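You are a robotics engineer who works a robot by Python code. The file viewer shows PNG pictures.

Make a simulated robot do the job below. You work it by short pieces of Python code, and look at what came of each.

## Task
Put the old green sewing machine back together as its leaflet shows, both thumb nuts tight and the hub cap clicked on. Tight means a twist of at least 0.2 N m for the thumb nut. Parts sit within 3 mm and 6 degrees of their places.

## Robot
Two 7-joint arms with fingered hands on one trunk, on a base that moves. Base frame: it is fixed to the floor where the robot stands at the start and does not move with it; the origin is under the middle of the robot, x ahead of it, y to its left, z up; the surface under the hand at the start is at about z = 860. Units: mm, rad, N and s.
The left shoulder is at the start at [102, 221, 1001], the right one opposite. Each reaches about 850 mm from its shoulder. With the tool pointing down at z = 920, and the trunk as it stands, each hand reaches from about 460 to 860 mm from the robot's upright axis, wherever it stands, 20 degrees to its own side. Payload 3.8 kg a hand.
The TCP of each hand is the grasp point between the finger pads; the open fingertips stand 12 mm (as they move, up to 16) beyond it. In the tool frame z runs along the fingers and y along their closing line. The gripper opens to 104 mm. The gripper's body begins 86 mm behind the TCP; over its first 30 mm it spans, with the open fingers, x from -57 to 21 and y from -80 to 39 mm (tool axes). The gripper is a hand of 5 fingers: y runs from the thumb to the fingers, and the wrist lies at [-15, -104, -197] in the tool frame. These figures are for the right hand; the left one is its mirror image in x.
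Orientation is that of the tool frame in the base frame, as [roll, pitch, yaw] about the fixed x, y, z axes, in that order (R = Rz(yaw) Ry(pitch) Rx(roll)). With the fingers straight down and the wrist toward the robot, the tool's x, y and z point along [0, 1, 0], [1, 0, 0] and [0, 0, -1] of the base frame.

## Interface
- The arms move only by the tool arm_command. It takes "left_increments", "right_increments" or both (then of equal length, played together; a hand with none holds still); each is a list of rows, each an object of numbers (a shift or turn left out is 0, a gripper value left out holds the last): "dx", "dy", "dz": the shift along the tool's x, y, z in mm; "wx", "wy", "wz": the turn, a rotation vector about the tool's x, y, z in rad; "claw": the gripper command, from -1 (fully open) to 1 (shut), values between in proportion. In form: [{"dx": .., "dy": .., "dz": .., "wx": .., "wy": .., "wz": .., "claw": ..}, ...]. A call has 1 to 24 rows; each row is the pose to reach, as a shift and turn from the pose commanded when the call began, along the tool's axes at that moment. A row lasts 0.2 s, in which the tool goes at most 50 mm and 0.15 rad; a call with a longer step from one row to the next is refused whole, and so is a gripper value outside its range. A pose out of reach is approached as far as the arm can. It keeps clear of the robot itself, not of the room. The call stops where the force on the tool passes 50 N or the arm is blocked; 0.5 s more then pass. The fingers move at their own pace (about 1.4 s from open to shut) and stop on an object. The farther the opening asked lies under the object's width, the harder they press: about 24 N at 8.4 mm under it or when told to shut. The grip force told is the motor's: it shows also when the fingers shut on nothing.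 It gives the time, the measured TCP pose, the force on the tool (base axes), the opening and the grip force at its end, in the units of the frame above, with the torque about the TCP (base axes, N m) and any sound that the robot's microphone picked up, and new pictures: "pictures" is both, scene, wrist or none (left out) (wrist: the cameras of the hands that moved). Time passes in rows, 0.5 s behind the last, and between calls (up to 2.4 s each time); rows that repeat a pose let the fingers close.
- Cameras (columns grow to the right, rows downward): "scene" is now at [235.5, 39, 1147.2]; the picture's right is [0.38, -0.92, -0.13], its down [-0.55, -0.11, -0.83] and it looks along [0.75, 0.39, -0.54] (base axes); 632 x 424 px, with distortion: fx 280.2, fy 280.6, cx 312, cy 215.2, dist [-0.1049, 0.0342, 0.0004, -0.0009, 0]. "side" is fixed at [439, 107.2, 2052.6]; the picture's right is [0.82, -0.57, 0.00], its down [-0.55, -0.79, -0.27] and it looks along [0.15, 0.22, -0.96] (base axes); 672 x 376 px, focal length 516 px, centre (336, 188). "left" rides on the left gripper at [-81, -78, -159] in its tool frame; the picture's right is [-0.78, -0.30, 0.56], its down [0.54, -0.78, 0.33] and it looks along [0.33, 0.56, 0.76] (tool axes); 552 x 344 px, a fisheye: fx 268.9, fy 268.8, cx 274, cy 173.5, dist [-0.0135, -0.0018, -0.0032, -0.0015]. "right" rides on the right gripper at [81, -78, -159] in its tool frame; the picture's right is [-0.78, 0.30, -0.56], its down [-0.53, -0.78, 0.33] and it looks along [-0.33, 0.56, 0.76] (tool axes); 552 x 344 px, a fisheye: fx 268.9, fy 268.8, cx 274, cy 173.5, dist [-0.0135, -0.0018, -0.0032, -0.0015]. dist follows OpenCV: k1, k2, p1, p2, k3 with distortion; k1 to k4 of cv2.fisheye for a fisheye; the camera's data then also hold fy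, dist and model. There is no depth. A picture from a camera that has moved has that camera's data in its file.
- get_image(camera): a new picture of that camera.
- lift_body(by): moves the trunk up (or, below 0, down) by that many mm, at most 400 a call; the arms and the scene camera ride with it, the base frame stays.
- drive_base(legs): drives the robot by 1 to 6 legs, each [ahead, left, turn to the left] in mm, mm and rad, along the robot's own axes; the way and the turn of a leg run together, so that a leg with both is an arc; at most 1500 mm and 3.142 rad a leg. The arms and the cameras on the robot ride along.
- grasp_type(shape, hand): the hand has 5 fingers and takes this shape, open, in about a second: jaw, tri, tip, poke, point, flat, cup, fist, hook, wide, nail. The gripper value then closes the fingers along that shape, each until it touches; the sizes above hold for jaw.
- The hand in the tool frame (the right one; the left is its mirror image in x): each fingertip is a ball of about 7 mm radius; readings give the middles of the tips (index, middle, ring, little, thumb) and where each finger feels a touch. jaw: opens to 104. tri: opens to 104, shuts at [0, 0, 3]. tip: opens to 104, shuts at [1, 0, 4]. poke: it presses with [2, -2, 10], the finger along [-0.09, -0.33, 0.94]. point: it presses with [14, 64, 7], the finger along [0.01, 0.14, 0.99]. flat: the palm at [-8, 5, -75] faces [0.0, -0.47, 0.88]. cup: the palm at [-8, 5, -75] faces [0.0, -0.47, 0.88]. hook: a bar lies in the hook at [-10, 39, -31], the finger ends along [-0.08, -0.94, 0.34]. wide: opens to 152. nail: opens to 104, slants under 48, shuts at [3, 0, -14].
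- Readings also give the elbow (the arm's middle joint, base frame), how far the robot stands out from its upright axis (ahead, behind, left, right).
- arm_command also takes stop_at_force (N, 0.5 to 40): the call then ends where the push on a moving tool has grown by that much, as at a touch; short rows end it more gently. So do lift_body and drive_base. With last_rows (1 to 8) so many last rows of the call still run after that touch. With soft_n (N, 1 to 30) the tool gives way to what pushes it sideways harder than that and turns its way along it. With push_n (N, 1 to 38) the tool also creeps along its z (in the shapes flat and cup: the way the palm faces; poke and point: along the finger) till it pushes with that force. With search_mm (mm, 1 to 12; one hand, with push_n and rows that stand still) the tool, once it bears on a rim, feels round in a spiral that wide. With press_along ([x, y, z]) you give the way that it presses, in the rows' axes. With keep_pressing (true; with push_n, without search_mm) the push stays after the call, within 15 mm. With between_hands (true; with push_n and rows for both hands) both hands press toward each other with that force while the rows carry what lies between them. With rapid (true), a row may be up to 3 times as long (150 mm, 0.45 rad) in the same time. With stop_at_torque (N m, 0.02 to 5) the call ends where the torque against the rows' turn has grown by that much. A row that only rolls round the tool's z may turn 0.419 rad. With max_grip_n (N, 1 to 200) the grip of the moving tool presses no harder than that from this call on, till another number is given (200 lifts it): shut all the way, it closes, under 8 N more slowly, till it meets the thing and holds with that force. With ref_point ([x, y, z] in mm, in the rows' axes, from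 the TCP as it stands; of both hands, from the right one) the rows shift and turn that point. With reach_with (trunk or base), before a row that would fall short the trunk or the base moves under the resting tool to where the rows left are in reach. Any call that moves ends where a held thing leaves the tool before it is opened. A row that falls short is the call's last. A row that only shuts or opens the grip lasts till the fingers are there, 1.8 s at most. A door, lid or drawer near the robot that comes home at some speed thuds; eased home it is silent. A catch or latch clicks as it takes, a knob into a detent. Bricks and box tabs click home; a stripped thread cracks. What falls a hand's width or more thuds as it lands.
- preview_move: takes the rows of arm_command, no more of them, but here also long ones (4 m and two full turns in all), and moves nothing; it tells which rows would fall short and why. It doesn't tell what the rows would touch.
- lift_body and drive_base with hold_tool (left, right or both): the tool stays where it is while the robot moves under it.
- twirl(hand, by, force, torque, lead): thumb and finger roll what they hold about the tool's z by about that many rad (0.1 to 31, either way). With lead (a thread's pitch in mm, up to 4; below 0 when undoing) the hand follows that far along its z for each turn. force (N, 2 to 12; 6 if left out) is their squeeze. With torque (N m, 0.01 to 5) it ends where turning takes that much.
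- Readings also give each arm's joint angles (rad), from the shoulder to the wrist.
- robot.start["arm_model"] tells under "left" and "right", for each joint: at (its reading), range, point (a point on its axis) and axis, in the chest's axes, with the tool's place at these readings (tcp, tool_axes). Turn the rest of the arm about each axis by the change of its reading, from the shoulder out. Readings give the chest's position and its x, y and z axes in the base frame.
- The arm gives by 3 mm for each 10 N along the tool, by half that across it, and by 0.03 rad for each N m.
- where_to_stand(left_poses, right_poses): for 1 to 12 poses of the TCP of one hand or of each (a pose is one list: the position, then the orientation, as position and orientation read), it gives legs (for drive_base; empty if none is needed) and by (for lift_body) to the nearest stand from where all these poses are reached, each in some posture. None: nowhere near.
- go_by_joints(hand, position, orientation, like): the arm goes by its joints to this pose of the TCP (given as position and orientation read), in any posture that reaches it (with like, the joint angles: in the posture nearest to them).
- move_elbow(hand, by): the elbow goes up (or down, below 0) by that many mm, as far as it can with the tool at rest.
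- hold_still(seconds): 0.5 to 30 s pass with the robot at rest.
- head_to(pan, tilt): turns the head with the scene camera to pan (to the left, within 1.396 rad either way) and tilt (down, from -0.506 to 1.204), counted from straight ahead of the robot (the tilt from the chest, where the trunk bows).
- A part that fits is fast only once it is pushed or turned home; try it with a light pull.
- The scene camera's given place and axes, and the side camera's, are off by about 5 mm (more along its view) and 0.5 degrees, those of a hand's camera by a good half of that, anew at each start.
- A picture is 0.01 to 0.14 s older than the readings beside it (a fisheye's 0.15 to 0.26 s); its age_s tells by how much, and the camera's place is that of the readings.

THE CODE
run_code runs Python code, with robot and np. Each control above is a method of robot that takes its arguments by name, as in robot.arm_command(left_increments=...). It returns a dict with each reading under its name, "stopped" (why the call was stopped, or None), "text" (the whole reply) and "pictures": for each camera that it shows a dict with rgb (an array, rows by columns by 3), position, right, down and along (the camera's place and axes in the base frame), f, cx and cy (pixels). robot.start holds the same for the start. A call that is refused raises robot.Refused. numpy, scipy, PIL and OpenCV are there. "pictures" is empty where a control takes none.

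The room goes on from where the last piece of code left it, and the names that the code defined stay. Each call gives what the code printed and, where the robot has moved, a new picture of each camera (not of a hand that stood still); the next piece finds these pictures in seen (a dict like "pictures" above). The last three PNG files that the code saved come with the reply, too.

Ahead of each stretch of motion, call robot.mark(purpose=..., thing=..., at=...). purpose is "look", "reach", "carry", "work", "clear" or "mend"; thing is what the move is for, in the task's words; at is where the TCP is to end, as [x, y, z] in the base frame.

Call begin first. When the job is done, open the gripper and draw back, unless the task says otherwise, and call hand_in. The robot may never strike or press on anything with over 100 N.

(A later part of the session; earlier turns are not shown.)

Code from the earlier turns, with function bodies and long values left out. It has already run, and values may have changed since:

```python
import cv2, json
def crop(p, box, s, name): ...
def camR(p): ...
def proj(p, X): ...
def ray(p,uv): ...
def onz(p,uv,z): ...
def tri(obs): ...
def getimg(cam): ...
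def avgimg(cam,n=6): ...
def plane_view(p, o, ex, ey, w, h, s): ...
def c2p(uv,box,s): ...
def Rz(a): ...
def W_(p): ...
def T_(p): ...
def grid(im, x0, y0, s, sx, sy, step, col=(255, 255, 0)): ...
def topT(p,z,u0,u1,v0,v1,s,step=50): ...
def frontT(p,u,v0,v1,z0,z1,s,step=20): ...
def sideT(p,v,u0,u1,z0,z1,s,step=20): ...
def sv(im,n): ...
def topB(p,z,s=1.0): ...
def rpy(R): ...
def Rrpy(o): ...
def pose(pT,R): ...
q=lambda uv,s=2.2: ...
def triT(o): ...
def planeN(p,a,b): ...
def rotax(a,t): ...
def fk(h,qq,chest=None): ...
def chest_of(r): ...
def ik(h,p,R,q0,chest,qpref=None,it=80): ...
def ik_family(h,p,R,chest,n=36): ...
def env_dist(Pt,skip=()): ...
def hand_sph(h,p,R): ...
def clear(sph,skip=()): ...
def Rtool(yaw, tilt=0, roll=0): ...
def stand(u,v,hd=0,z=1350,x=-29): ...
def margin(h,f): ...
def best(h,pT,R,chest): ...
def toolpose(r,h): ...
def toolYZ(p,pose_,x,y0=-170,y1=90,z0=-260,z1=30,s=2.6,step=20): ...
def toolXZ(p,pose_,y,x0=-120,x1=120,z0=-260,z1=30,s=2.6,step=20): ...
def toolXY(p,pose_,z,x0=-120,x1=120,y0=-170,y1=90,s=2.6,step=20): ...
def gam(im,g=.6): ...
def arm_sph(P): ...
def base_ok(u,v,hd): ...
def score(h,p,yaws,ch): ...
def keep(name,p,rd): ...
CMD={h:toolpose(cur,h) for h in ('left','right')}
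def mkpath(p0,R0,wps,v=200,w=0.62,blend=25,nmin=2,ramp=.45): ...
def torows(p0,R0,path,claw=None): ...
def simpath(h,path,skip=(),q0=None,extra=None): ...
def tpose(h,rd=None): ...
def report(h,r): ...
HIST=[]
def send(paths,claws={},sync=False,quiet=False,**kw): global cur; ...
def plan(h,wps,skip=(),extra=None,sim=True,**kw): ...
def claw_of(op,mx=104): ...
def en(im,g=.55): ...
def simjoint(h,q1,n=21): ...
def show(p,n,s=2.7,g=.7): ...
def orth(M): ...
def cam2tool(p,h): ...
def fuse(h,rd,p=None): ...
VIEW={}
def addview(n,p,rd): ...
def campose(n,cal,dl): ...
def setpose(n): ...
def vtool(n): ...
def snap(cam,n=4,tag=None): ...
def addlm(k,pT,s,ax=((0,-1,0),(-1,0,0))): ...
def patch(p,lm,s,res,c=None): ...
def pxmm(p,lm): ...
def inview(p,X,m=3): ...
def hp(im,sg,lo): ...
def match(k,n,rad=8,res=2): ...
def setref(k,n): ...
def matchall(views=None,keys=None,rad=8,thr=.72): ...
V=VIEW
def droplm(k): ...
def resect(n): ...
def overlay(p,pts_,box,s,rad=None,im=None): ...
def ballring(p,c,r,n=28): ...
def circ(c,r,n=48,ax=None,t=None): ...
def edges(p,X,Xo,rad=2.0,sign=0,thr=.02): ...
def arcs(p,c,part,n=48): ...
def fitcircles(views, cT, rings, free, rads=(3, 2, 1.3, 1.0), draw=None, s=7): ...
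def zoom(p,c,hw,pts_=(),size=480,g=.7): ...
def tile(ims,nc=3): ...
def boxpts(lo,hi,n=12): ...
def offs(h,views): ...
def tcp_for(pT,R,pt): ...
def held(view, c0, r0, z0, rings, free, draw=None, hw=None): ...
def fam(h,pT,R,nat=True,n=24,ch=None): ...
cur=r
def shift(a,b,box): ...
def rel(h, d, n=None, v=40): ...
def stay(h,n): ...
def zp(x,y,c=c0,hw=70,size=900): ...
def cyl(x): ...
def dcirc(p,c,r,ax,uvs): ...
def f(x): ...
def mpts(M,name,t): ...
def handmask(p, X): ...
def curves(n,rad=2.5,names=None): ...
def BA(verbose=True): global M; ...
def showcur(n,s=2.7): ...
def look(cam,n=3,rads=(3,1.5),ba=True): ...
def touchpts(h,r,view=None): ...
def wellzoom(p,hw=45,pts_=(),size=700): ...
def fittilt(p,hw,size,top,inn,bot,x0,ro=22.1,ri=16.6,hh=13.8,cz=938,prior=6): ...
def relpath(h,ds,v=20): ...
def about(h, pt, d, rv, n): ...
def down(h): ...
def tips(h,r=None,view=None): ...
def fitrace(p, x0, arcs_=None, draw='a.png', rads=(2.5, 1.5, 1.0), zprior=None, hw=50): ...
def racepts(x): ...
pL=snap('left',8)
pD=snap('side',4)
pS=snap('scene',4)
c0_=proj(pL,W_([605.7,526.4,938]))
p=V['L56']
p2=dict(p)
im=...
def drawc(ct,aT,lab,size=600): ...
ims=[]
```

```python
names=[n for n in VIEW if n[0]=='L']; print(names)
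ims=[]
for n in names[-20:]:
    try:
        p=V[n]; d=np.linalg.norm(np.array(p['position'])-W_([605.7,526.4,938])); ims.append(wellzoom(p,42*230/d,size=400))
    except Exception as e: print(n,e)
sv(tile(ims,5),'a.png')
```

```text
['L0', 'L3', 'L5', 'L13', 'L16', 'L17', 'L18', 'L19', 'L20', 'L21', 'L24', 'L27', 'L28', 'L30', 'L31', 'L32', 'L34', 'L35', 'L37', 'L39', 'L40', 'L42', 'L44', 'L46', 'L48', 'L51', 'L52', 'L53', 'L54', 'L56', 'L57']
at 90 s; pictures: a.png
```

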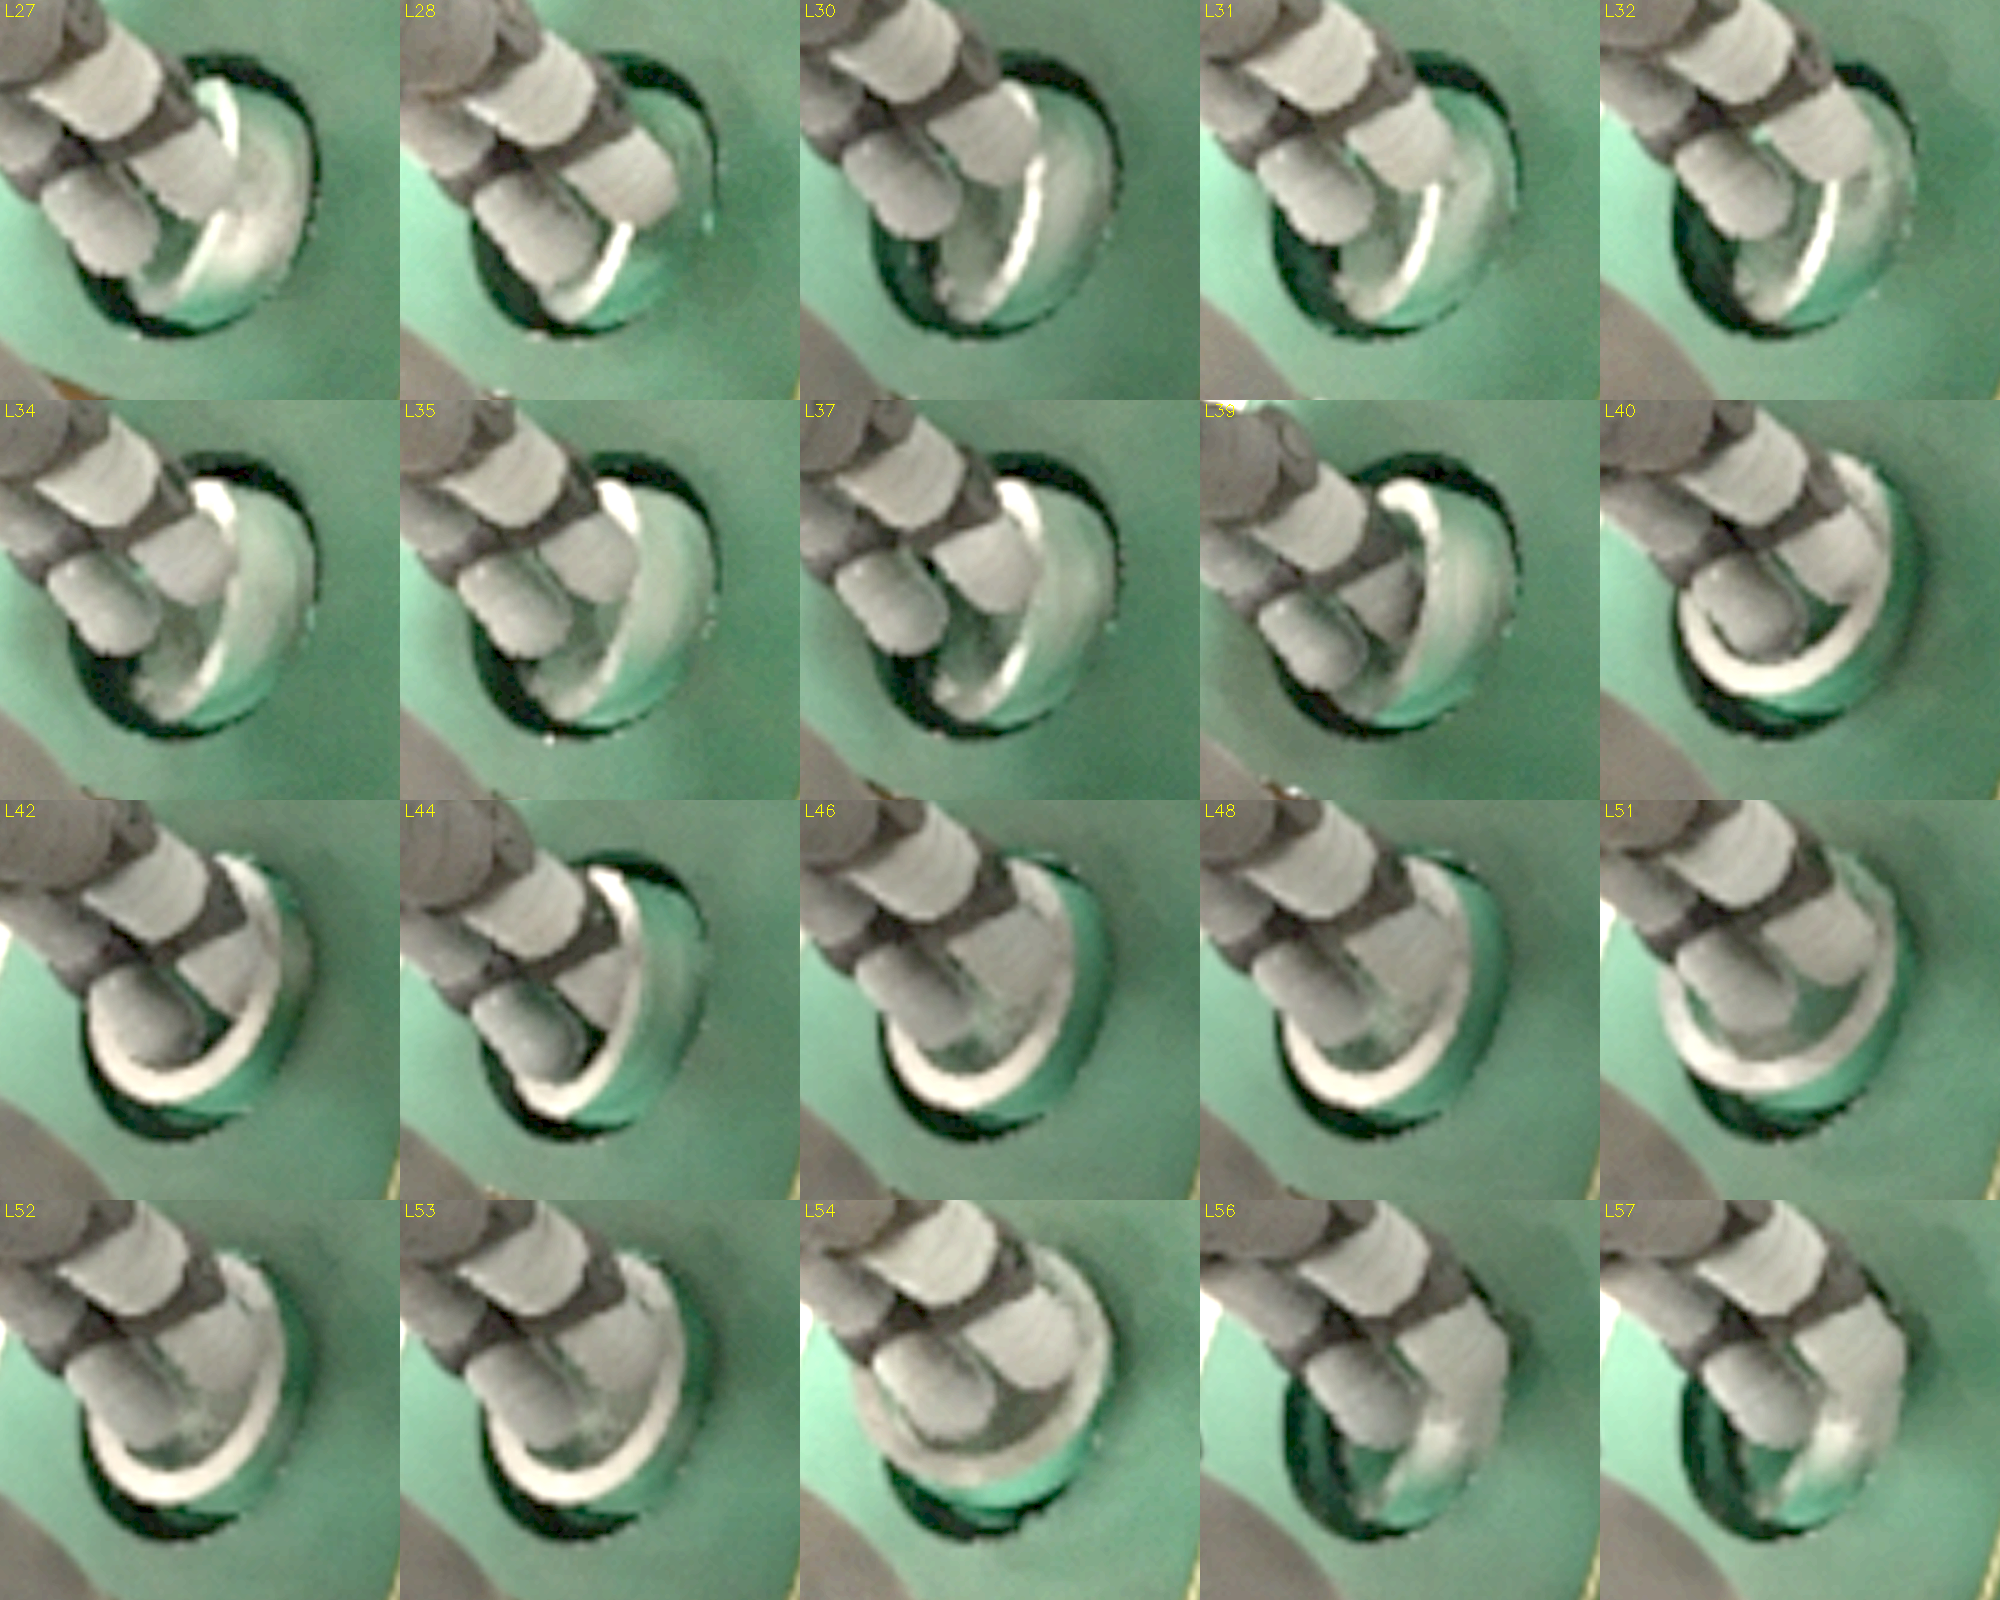

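```python
ims=[]
for n in VIEW:
    if int(n[1:])>26: continue
    p=V[n]; X=W_([605.7,526.4,938]); d=np.linalg.norm(np.array(p['position'])-X); uv=proj(p,X); H,Wd=p['rgb'].shape[:2]
    if (X-p['position'])@p['along']>0 and 10<uv[0]<Wd-10 and 10<uv[1]<H-10 and d<700:
        print(n,d.round(),T_(p['position'])); ims.append(zoom(p,uv,p['f']*36/d,[],500,.5))
sv(tile(ims,4),'a.png')
```

```text
S0 678.0 [ 246.51  -11.63 1142.03]
L0 614.0 [ 337.42  316.81 1448.83]
S1 673.0 [ 231.36   29.77 1196.46]
L3 614.0 [ 337.14  316.68 1448.93]
R4 515.0 [ 447.62  432.33 1418.89]
R5 484.0 [ 608.3   577.79 1419.44]
L5 620.0 [ 388.78  800.69 1449.45]
S5 612.0 [ 343.01  419.41 1480.2 ]
R6 418.0 [ 643.36  401.42 1335.46]
S6 604.0 [ 361.28  354.33 1463.11]
R7 506.0 [ 727.54  230.25 1329.25]
R8 394.0 [ 728.42  233.57 1171.84]
S10 603.0 [ 361.24  354.42 1462.12]
R12 273.0 [ 492.14  606.17 1172.63]
L13 362.0 [ 410.15  721.47 1172.42]
S14 604.0 [ 361.37  354.41 1462.83]
L16 241.0 [ 485.39  521.   1146.36]
L17 192.0 [ 580.28  422.56 1097.07]
L18 154.0 [ 580.13  419.66 1046.38]
L19 171.0 [ 581.18  420.58 1070.46]
L20 214.0 [ 610.38  413.26 1119.35]
L21 211.0 [ 610.67  412.1  1115.18]
S22 604.0 [ 361.31  353.98 1462.82]
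L24 239.0 [ 582.06  382.31 1126.65]
S25 604.0 [ 361.43  354.06 1462.92]
at 90 s; pictures: none, as the robot has not moved
```

```python
ims=[]
for n in ['R6','R12','L16','L17','L20','L21']:
    p=V[n]; X=W_([605.7,526.4,938]); d=np.linalg.norm(np.array(p['position'])-X); uv=proj(p,X)
    ims.append(zoom(p,uv,p['f']*36/d,[],600,.5))
sv(tile(ims,3),'b.png')
```

```text
at 90 s; pictures: b.png
```

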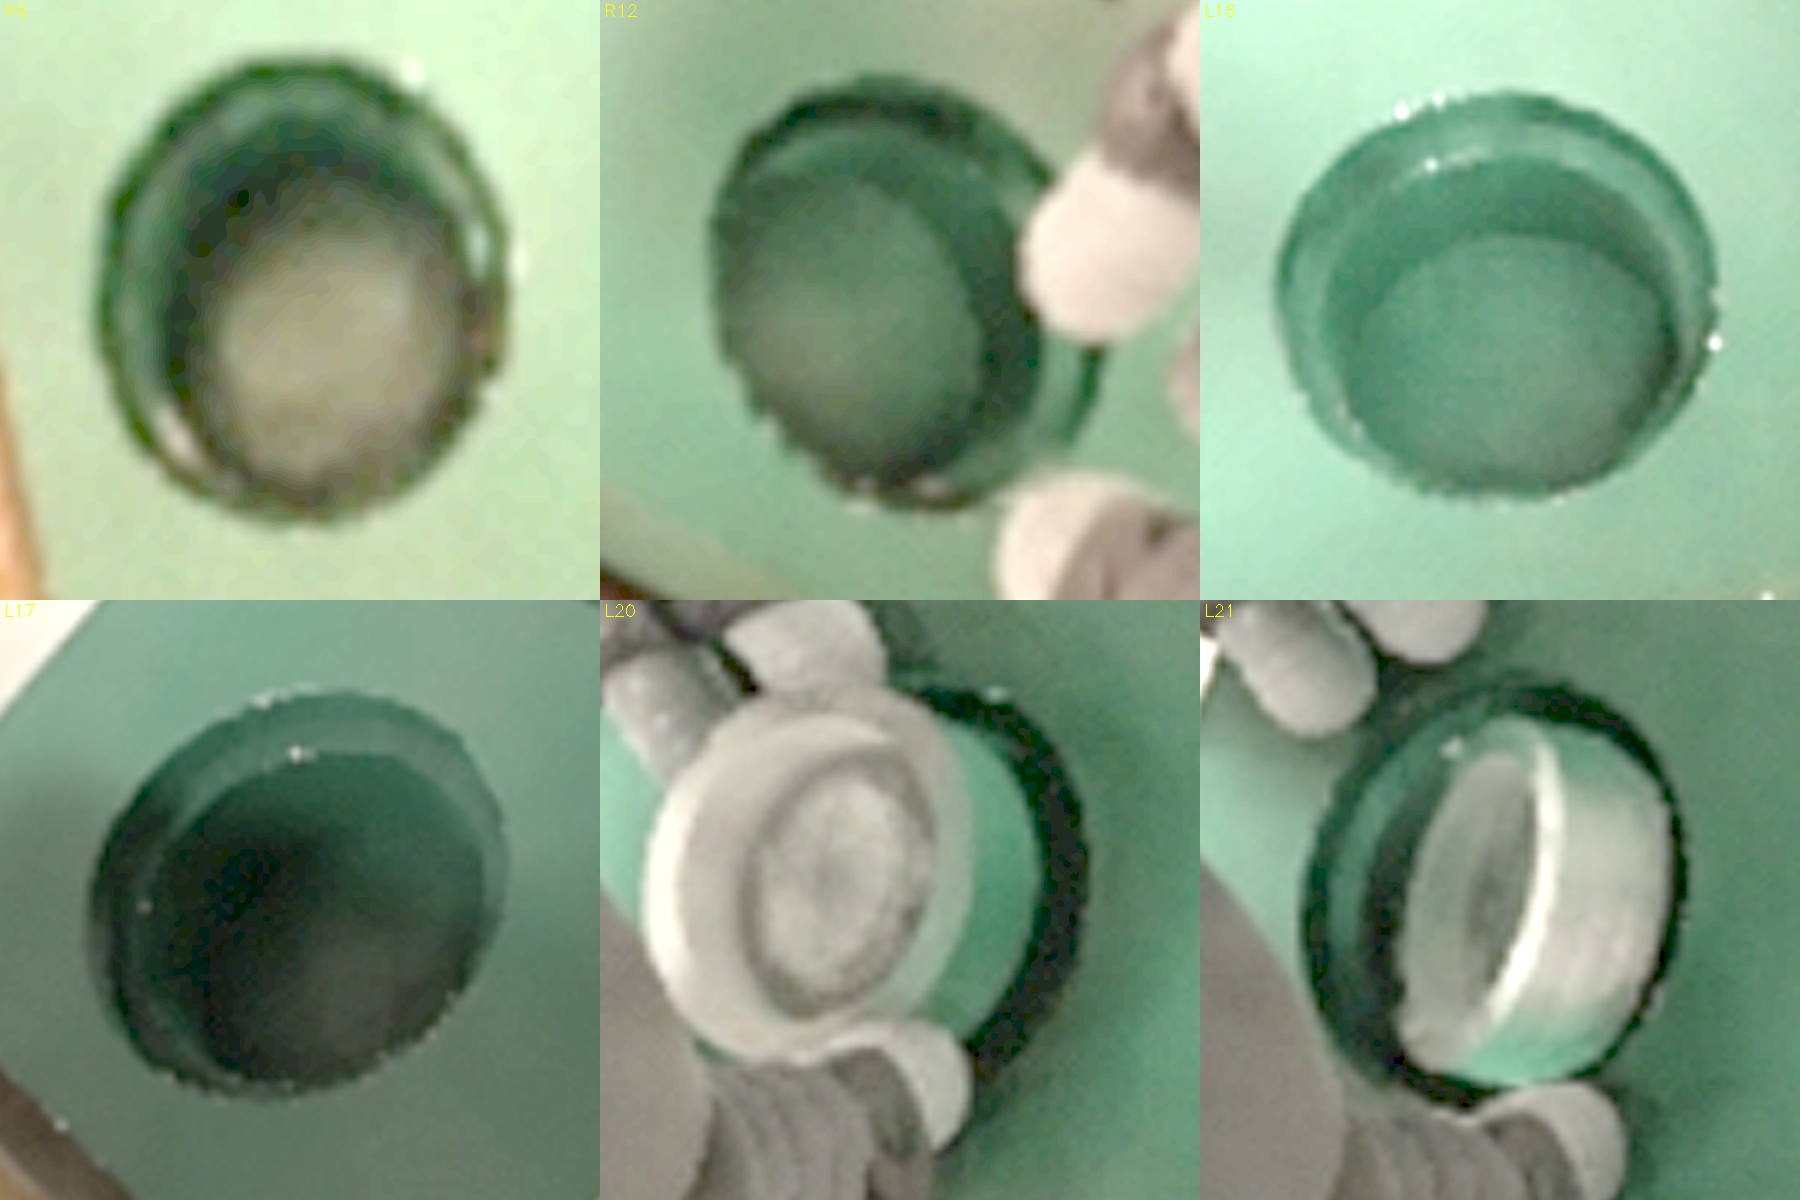

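```python
ims=[]
cW=lambda z:W_([605.7,526.4,z])
for n in ['R12','L16','L17','L21']:
    p=V[n]; X=cW(938); d=np.linalg.norm(np.array(p['position'])-X); uv=proj(p,X)
    ims.append(zoom(p,uv,p['f']*32/d,[circ(cW(941.6),26.5,36),circ(cW(934.3),22.4,36),circ(cW(934.3),26.5,36),circ(cW(916),22.4,36)],800,.5))
sv(tile(ims,2),'b.png')
```

```text
at 90 s; pictures: b.png
```

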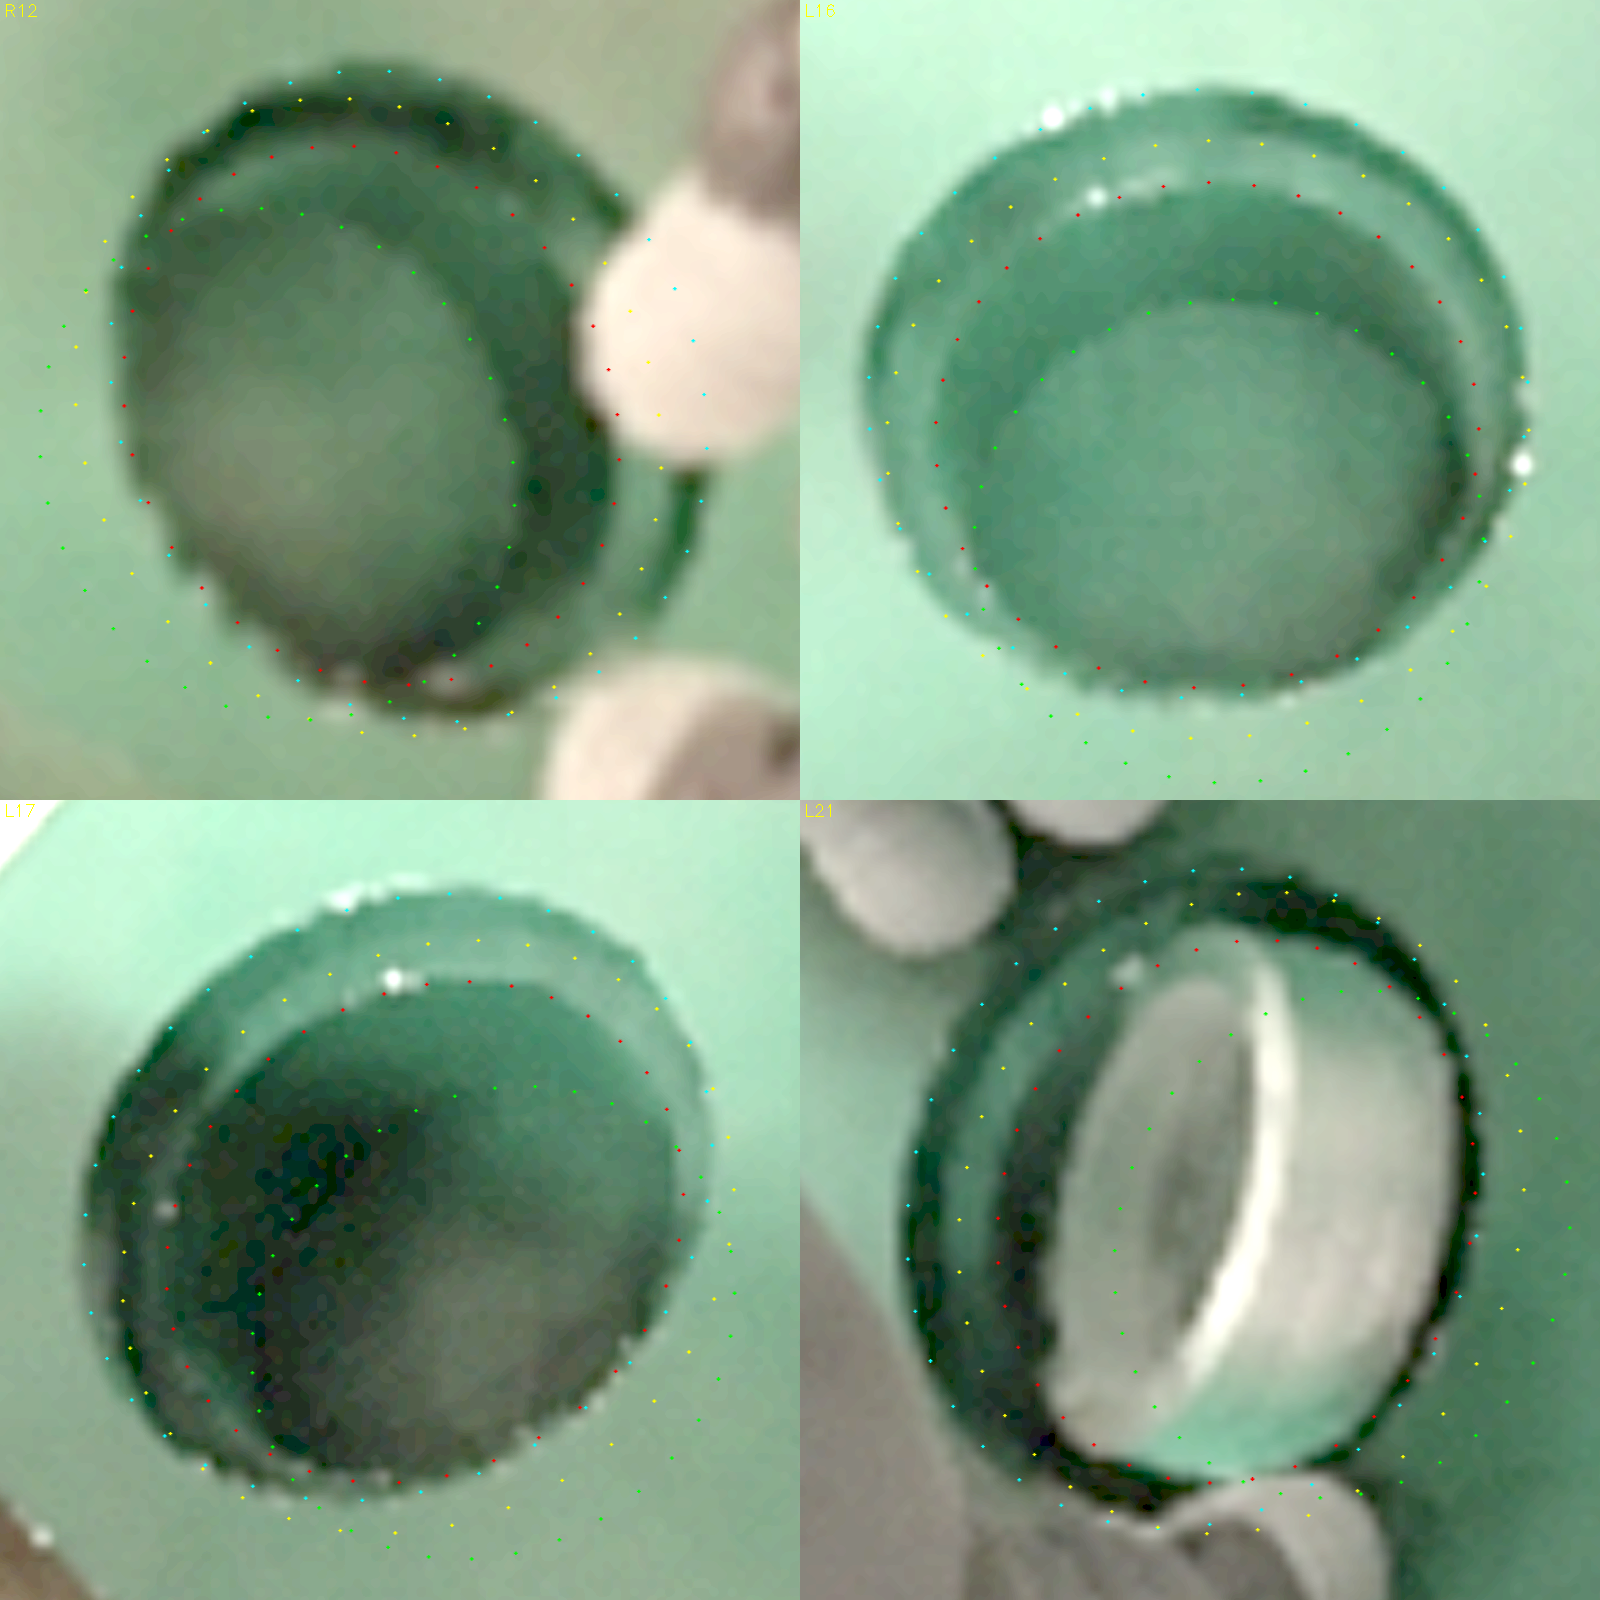

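```python
for r in HIST:
    if r['clock']>52 and 'left_position' in r:
        t_,R_=toolpose(r,'left'); tp=tips('left',r); tc=[None if a is None else T_(t_+R_@np.array(a)).round(1).tolist() for a in (r.get('left_touch') or [])]
        print('%.1f'%r['clock'],'idx',tp[0].round(1),'mid',tp[1].round(1),'F',T_(r.get('left_mean force',r['left_wrist_force'])).round(1),'touch',tc[:2],r['stopped'])
print([(n,V[n]['rd']['clock']) for n in VIEW if n[0]=='L' and 'rd' in V[n]])
```

```text
52.5 idx [629.1 537.5 950.5] mid [614.8 549.3 949.6] F [0.2 0.1 0.1] touch [[626.6, 533.1, 946.7], [613.0, 544.3, 949.8]] None
54.1 idx [635.1 543.8 949.9] mid [622.5 556.6 949.2] F [0.  0.2 1.1] touch [None, [618.9, 558.4, 941.9]] None
56.1 idx [607.4 513.9 960.7] mid [594.1 526.2 960.1] F [ 0.1 -0.1 -0.5] touch [] None
57.4 idx [605.4 513.9 958.3] mid [594.1 526.2 958.8] F [ 0.7 -0.3  1.4] touch [[609.0, 513.0, 950.4], None] stopped in row 4 (left hand): the force on the tool changed by as much as was asked; the commanded pose now lies on the row's line, as far along as the tool got
59.9 idx [606.5 505.1 955.2] mid [594.  519.1 955.3] F [-0.5  0.  -0.2] touch [] None
61.4 idx [612.  512.6 959.7] mid [599.7 525.7 959.2] F [-0.4 -0.5  0.5] touch [] None
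63.0 idx [612.  513.4 955.7] mid [599.2 526.  956.3] F [-0.9  1.2  1.7] touch [[613.7, 513.4, 948.8], None] stopped in row 5 (left hand): the force on the tool changed by as much as was asked; the commanded pose now lies on the row's line, as far along as the tool got
65.1 idx [615.3 510.  955.4] mid [602.4 522.5 956. ] F [-0.3  1.7  5.8] touch [[614.7, 513.5, 948.0], None] None
66.4 idx [611.4 520.9 954.6] mid [598.6 533.5 955.2] F [-0.3 -0.2 -0.5] touch [] None
68.1 idx [609.4 522.7 950.9] mid [597.2 534.1 949.9] F [0.1 1.9 0.5] touch [[612.1, 516.5, 947.7], None] stopped in row 5 (left hand): the force on the tool changed by as much as was asked; the commanded pose now lies on the row's line, as far along as the tool got
68.6 idx [611.1 521.3 951.5] mid [598.8 532.7 950.5] F [-2.4  3.2  0.6] touch [[614.4, 517.0, 946.9], None] None
70.5 idx [610.2 519.4 951.1] mid [597.8 530.6 950. ] F [-5.3 10.   4.2] touch [[615.3, 517.3, 946.3], None] None
71.8 idx [608.9 519.1 950. ] mid [596.9 535.8 950.2] F [-0.1  2.7  2.5] touch [[610.9, 515.3, 947.5], None] None
72.7 idx [605.2 523.2 951.2] mid [592.9 536.  951.1] F [-0.8  0.8  0.3] touch [] None
74.2 idx [605.7 523.2 940.6] mid [593.5 536.  940.5] F [ 0.5  0.4 -0.3] touch [] None
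75.9 idx [612.4 509.8 950.5] mid [599.7 522.3 950.3] F [-1.   1.  -0.6] touch [[614.1, 504.4, 950.4], None] None
77.0 idx [611.3 509.  946.3] mid [599.9 522.4 948.5] F [-0.2  2.1  1.3] touch [[613.9, 503.1, 946.5], None] None
78.2 idx [611.1 511.  946.6] mid [599.3 522.9 947.7] F [-0.1  0.5  2.4] touch [[614.1, 507.1, 940.7], None] None
79.8 idx [607.3 515.9 944.7] mid [595.1 528.9 946.2] F [-0.5  1.2  1.3] touch [[613.0, 514.2, 942.9], None] None
81.3 idx [611.5 509.6 957.1] mid [600.6 523.7 958.9] F [0.1 0.6 0.5] touch [[615.6, 509.1, 951.2], None] None
83.0 idx [615.8 508.  954.5] mid [603.9 519.8 956. ] F [-2.7  2.9  2.6] touch [[618.6, 506.6, 946.8], None] None
85.3 idx [612.2 511.4 953. ] mid [601.  524.8 954. ] F [0.5 0.6 0.5] touch [[614.9, 507.0, 949.0], None] None
87.0 idx [614.8 504.5 957.5] mid [603.4 517.4 958.3] F [-1.   1.7  0.9] touch [[618.5, 502.4, 947.5], None] None
89.7 idx [613.9 505.5 950.3] mid [603.5 519.5 951.1] F [ 1.9 -3.8  3.7] touch [[613.3, 510.2, 943.2], [604.8, 514.4, 946.2]] None
[('L13', 33.9), ('L16', 41.5), ('L17', 43.8), ('L18', 46.8), ('L19', 48.1), ('L20', 50.5), ('L21', 54.1), ('L24', 56.1), ('L27', 57.4), ('L28', 59.9), ('L30', 61.4), ('L31', 63.0), ('L32', 65.1), ('L34', 68.1), ('L35', 70.5), ('L37', 71.8), ('L39', 74.2), ('L40', 75.9), ('L42', 78.2), ('L44', 79.8), ('L46', 81.3), ('L48', 81.3), ('L51', 83.0), ('L52', 85.3), ('L53', 85.3), ('L54', 87.0), ('L56', 89.7), ('L57', 89.7)]
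at 90 s; pictures: none, as the robot has not moved
```

```python
t_,R_=vtool('L56'); CMD['left']=(t_.copy(),CMD['left'][1])
IDX=[-9,33.8,4.1]
R3=Rtool(45,3)
def at_idx(p,R=R3): return (tcp_for(p,R,IDX),R)
print('now idx',T_(t_+R_@np.array(IDX)))
wps=[at_idx([614.5,505.5,959.5]),at_idx([606,522.5,959.5]),at_idx([605.7,523.2,941])]
path=plan('left',wps,v=35,blend=4,sim=False); path+=[path[-1]]; print(len(path))
r=send({'left':path})
pL=look('left'); print(tips('left',view=pL['name'])[[0,1,4]]); print(touchpts('left',r,pL['name']))
sv(wellzoom(pL,42,size=800),'a.png')
```

```text
now idx [615.75 506.02 948.45]
11
left t=92.4 T [582.14 492.52 954.3 ] yaw 43.2 z [-0.    0.03 -1.  ] F [ 11.66 -25.42  19.5 ] Tq [ 0.09 -0.7  -0.94] open 49.8 grip 0.1 stop: None | cmd-meas [-6.55 12.98 -8.73] 2.68
    {'left_touch': [[-7.6, 32.4, 12.0], None, None, None, None], "left joints allow a turn about the tool's z of": [4.887, -0.175]}
view L60
 tcp [581.91 493.56 954.77] cmd-act [ 0.23 -1.04 -0.47] tilt [-6.03 28.43] pts 4 crv 117
[[610.73 506.35 950.56]
 [601.05 522.21 951.37]
 [557.31 470.17 950.75]]
[array([610.67, 510.53, 943.08]), None, None, None, None]
at 92 s; pictures: scene, right, left, side, a.png
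```

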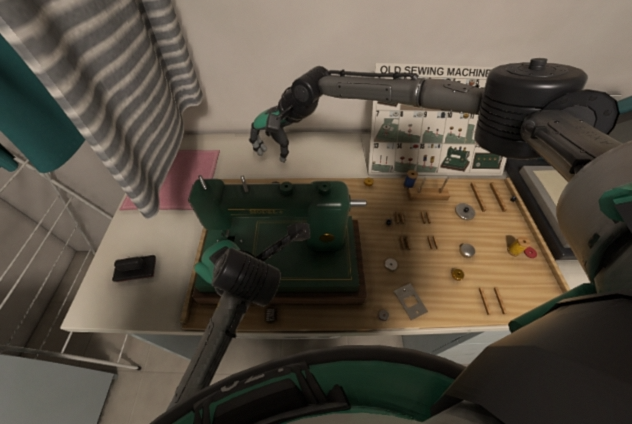

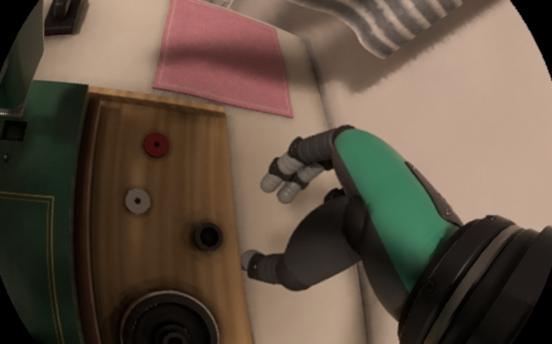

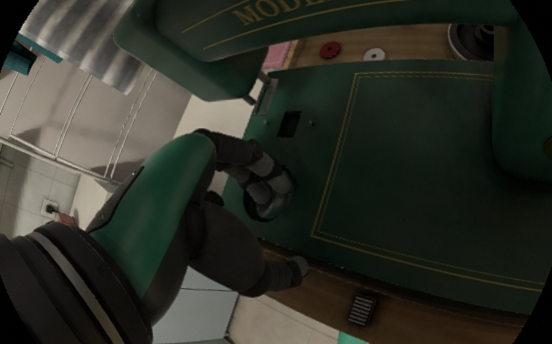

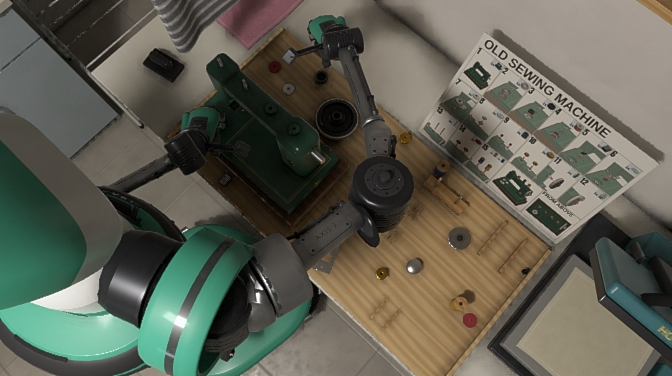

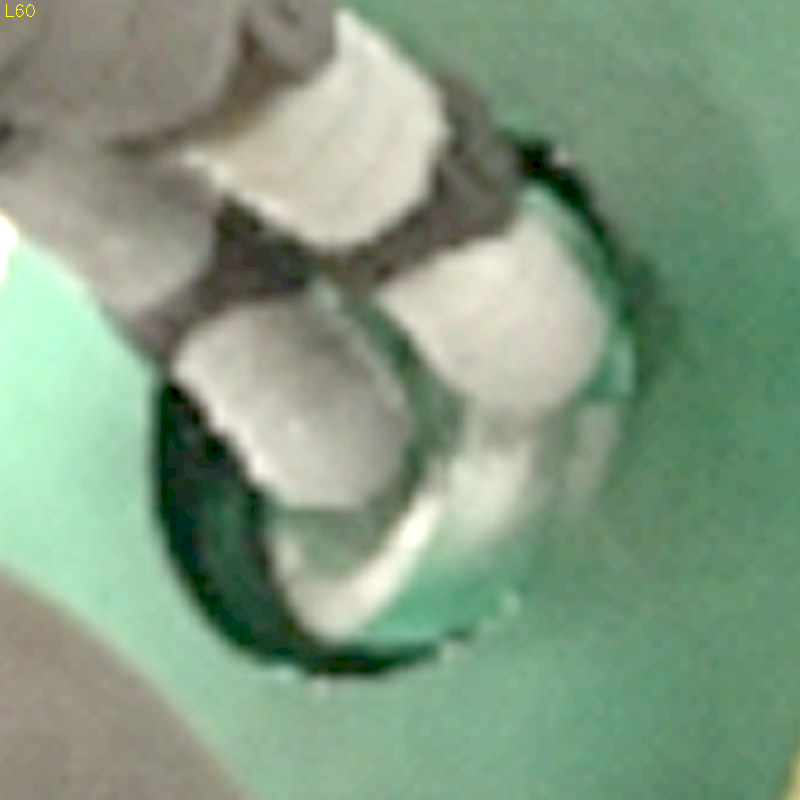

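```python
CMD['left']=path[-1]
print(T_(CMD['left'][0]))
wps=[at_idx([612.5,506.5,951]),at_idx([613,505.5,963])]
path=plan('left',wps,v=45,blend=3,sim=False); path+=[path[-1]]*2; print(len(path))
r=send({'left':path})
pL=look('left'); print(tips('left',view=pL['name'])[[0,1,4]]); print(touchpts('left',r,pL['name']))
sv(wellzoom(pL,42,size=800),'a.png')
```

```text
[575.6  505.5  945.57]
8
left t=94.5 T [581.11 489.78 964.1 ] yaw 45.3 z [-0.05  0.03 -1.  ] F [ 0.15 -0.24  1.  ] Tq [ 0.02 -0.   -0.01] open 55.6 grip 0.1 stop: None | cmd-meas [ 1.79 -1.98  3.47] 0.7
    {'left_mean force': [1.38, -1.44, 0.28], 'right_mean force': [-0.33, 0.1, 0.06], "left joints allow a turn about the tool's z of": [4.887, -0.175]}
view L61
 tcp [581.4  489.84 964.89] cmd-act [-0.29 -0.05 -0.79] tilt [-45.61  34.13] pts 4 crv 129
[[612.71 512.66 959.73]
 [597.5  515.83 963.24]
 [557.5  465.62 961.65]]
[]
at 94 s; pictures: scene, right, left, side, a.png
```

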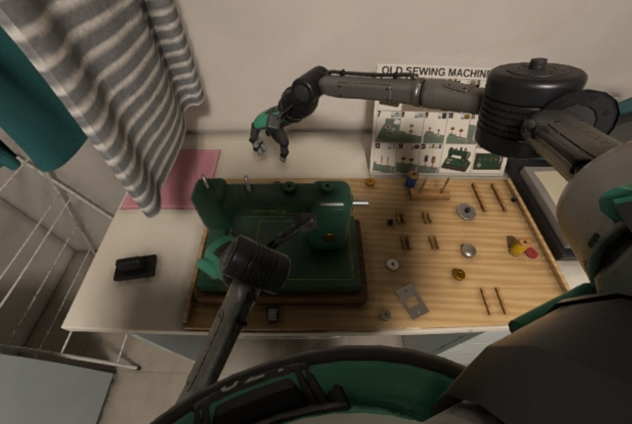

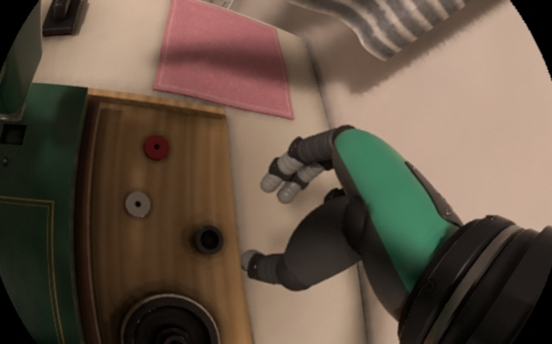

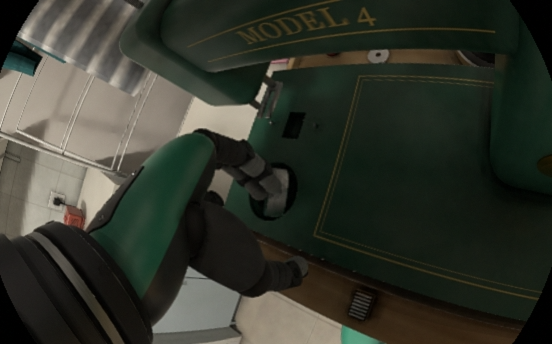

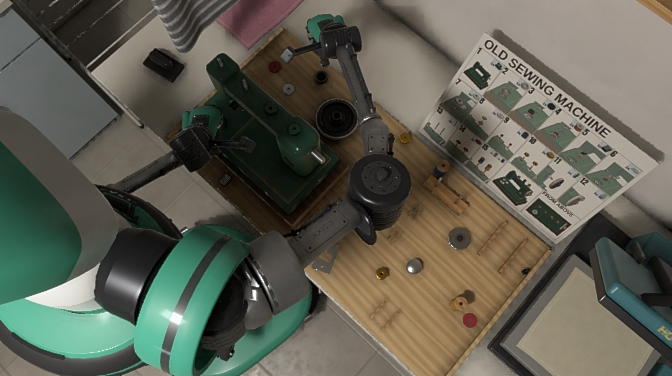

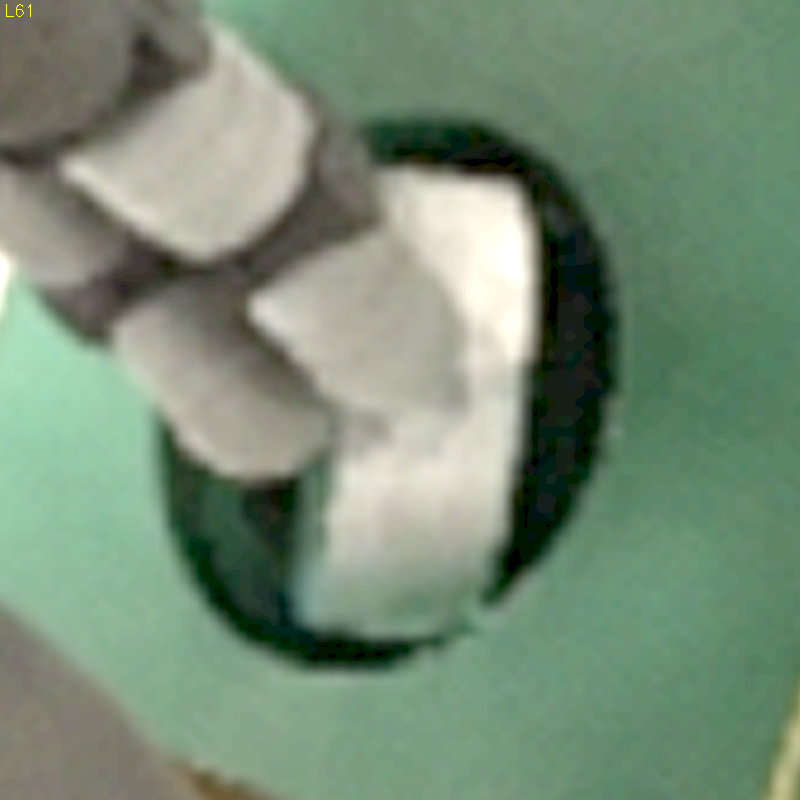

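```python
for r in HIST[-3:]: print({k:r.get(k) for k in ['clock','left_fingertips','left_touch','left_opening','left_wrist_force','left_torque','sound']})
print(HIST[-1]['text'][-600:])
pL=snap('left',8); pD=snap('side',4); pS=snap('scene',4)
p=V['L61']; p2=dict(p); p2['rgb']=pL['rgb']
t_,R_=vtool('L61'); nom=[t_+R_@np.array(a) for a in ([-9,33.8,4.1],[9.1,33.8,4.2])]; rd=[t_+R_@np.array(a) for a in cur['left_fingertips'][:2]]
sv(wellzoom(p2,42,[np.vstack([ballring(p2,a,7) for a in nom]),np.vstack([ballring(p2,a,7) for a in rd])],size=900),'a.png')
sv(tile([wellzoom(pD,22,size=600),wellzoom(pS,30,size=600)]),'b.png')
```

```text
{'clock': 89.7, 'left_fingertips': [[-8.1, 31.3, 3.2], [9.1, 33.8, 4.2], [24.5, -6.3, -55.5], [36.0, -7.4, -62.1], [-0.3, -34.0, 3.5]], 'left_touch': [[-5.2, 34.1, 10.7], [4.1, 31.0, 8.6], None, None, None], 'left_opening': 51.8, 'left_wrist_force': [2.9, -3.1, 4.1], 'left_torque': [0.04, -0.06, -0.16], 'sound': None}
{'clock': 92.4, 'left_fingertips': [[-10.5, 29.7, 4.4], [7.7, 33.5, 4.1], [24.5, -6.3, -55.5], [36.0, -7.4, -62.1], [-0.3, -34.0, 3.5]], 'left_touch': [[-7.6, 32.4, 12.0], None, None, None, None], 'left_opening': 49.8, 'left_wrist_force': [17.0, -22.2, 19.5], 'left_torque': [0.24, -0.66, -0.94], 'sound': None}
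{'clock': 94.5, 'left_fingertips': [[-6.4, 38.3, 4.5], [6.8, 29.8, 1.8], [24.5, -6.3, -55.5], [36.0, -7.4, -62.1], [-0.3, -34.0, 3.5]], 'left_touch': None, 'left_opening': 55.6, 'left_wrist_force': [0.2, -0.2, 1.0], 'left_torque': [0.02, 0.0, -0.01], 'sound': None}
0
right_shape: tri
right_fingertips: [[9.1, 29.6, 4.1], [-9.4, 30.2, 4.5], [-24.9, -6.6, -55.2], [-36.4, -7.8, -62.4], [-1.1, -30.8, 3.0]]
right_joint angles: [1.316, 0.606, -1.611, 1.237, 1.463, -0.684, -0.056]
right_elbow: [610.1, 241.8, 1283.5]
left joints allow a turn about the tool's z of: [4.887, -0.175]
trunk travel left (down, up): [-419.0, 37.0]
robot x, y, heading: [194.1, 403.5, 0.571]
stands out: [660.0, 356.0, 339.0, 431.0]
chest position: [169.1, 390.2, 1350.1]
chest axes: [[0.8396, 0.5432, -0.0047], [-0.5432, 0.8396, 0.0001], [0.004, 0.0025, 1.0]]
head pan, tilt: [-0.351, 0.948]
view L62
view D63
view S64
at 94 s; pictures: a.png, b.png
```

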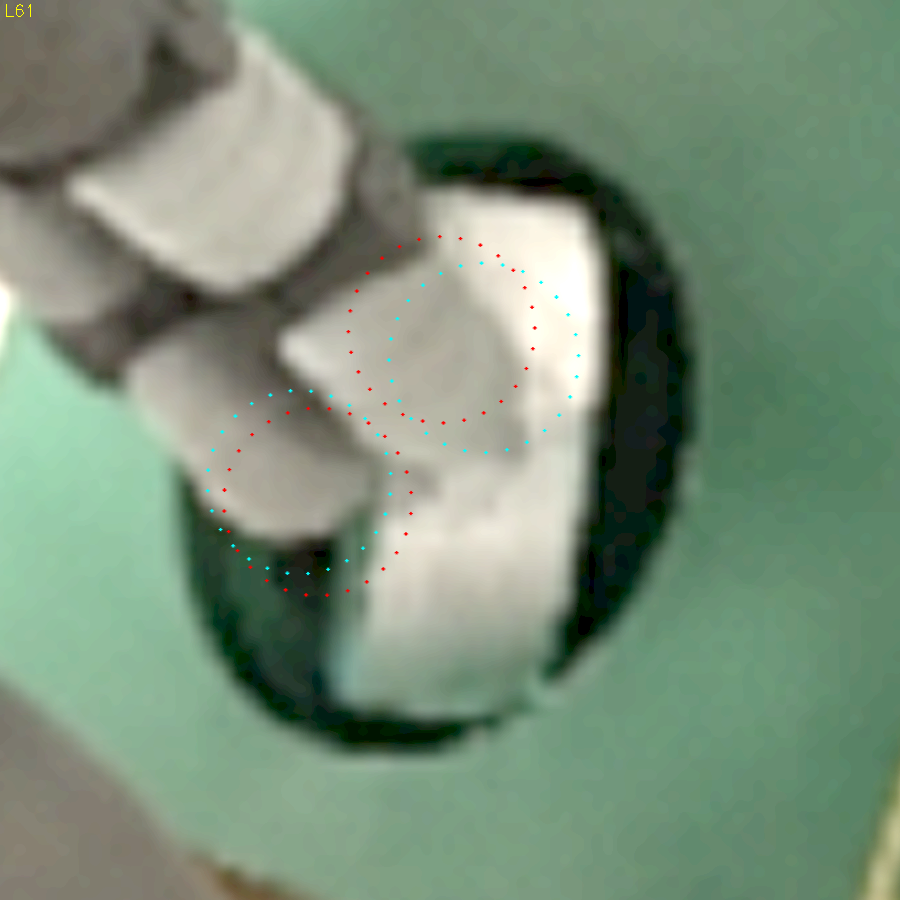

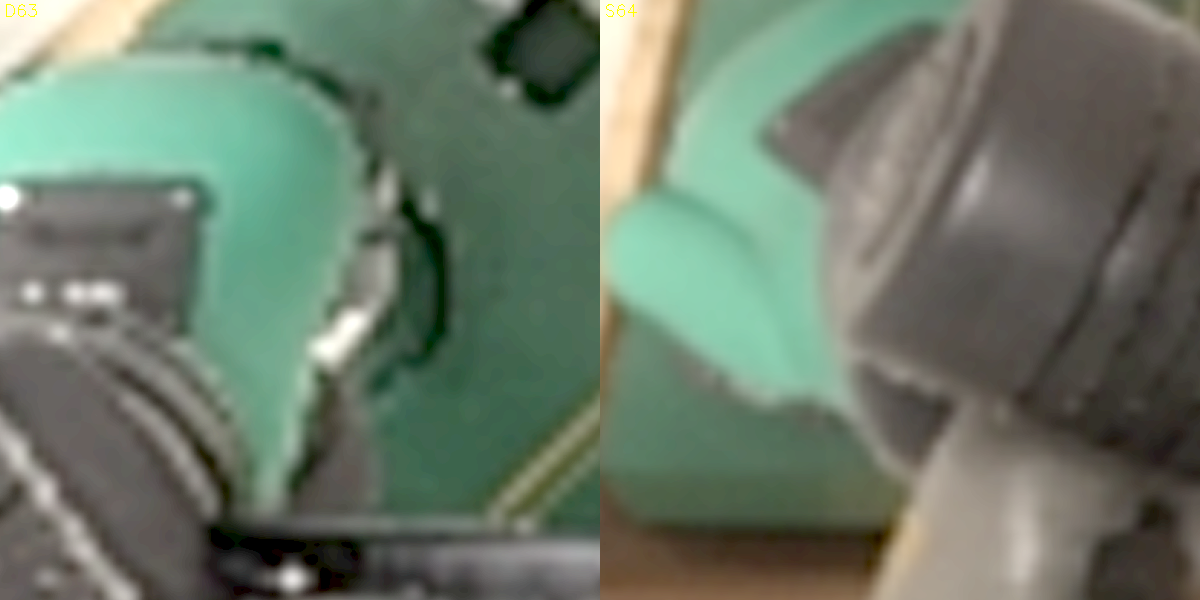

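```python
ims=[zoom(V[n],np.array([262,178]),45,[],600,.55) for n in ['L24','L30','L53','L57','L60','L62']]
sv(tile(ims,3),'a.png')
```

```text
at 94 s; pictures: a.png
```

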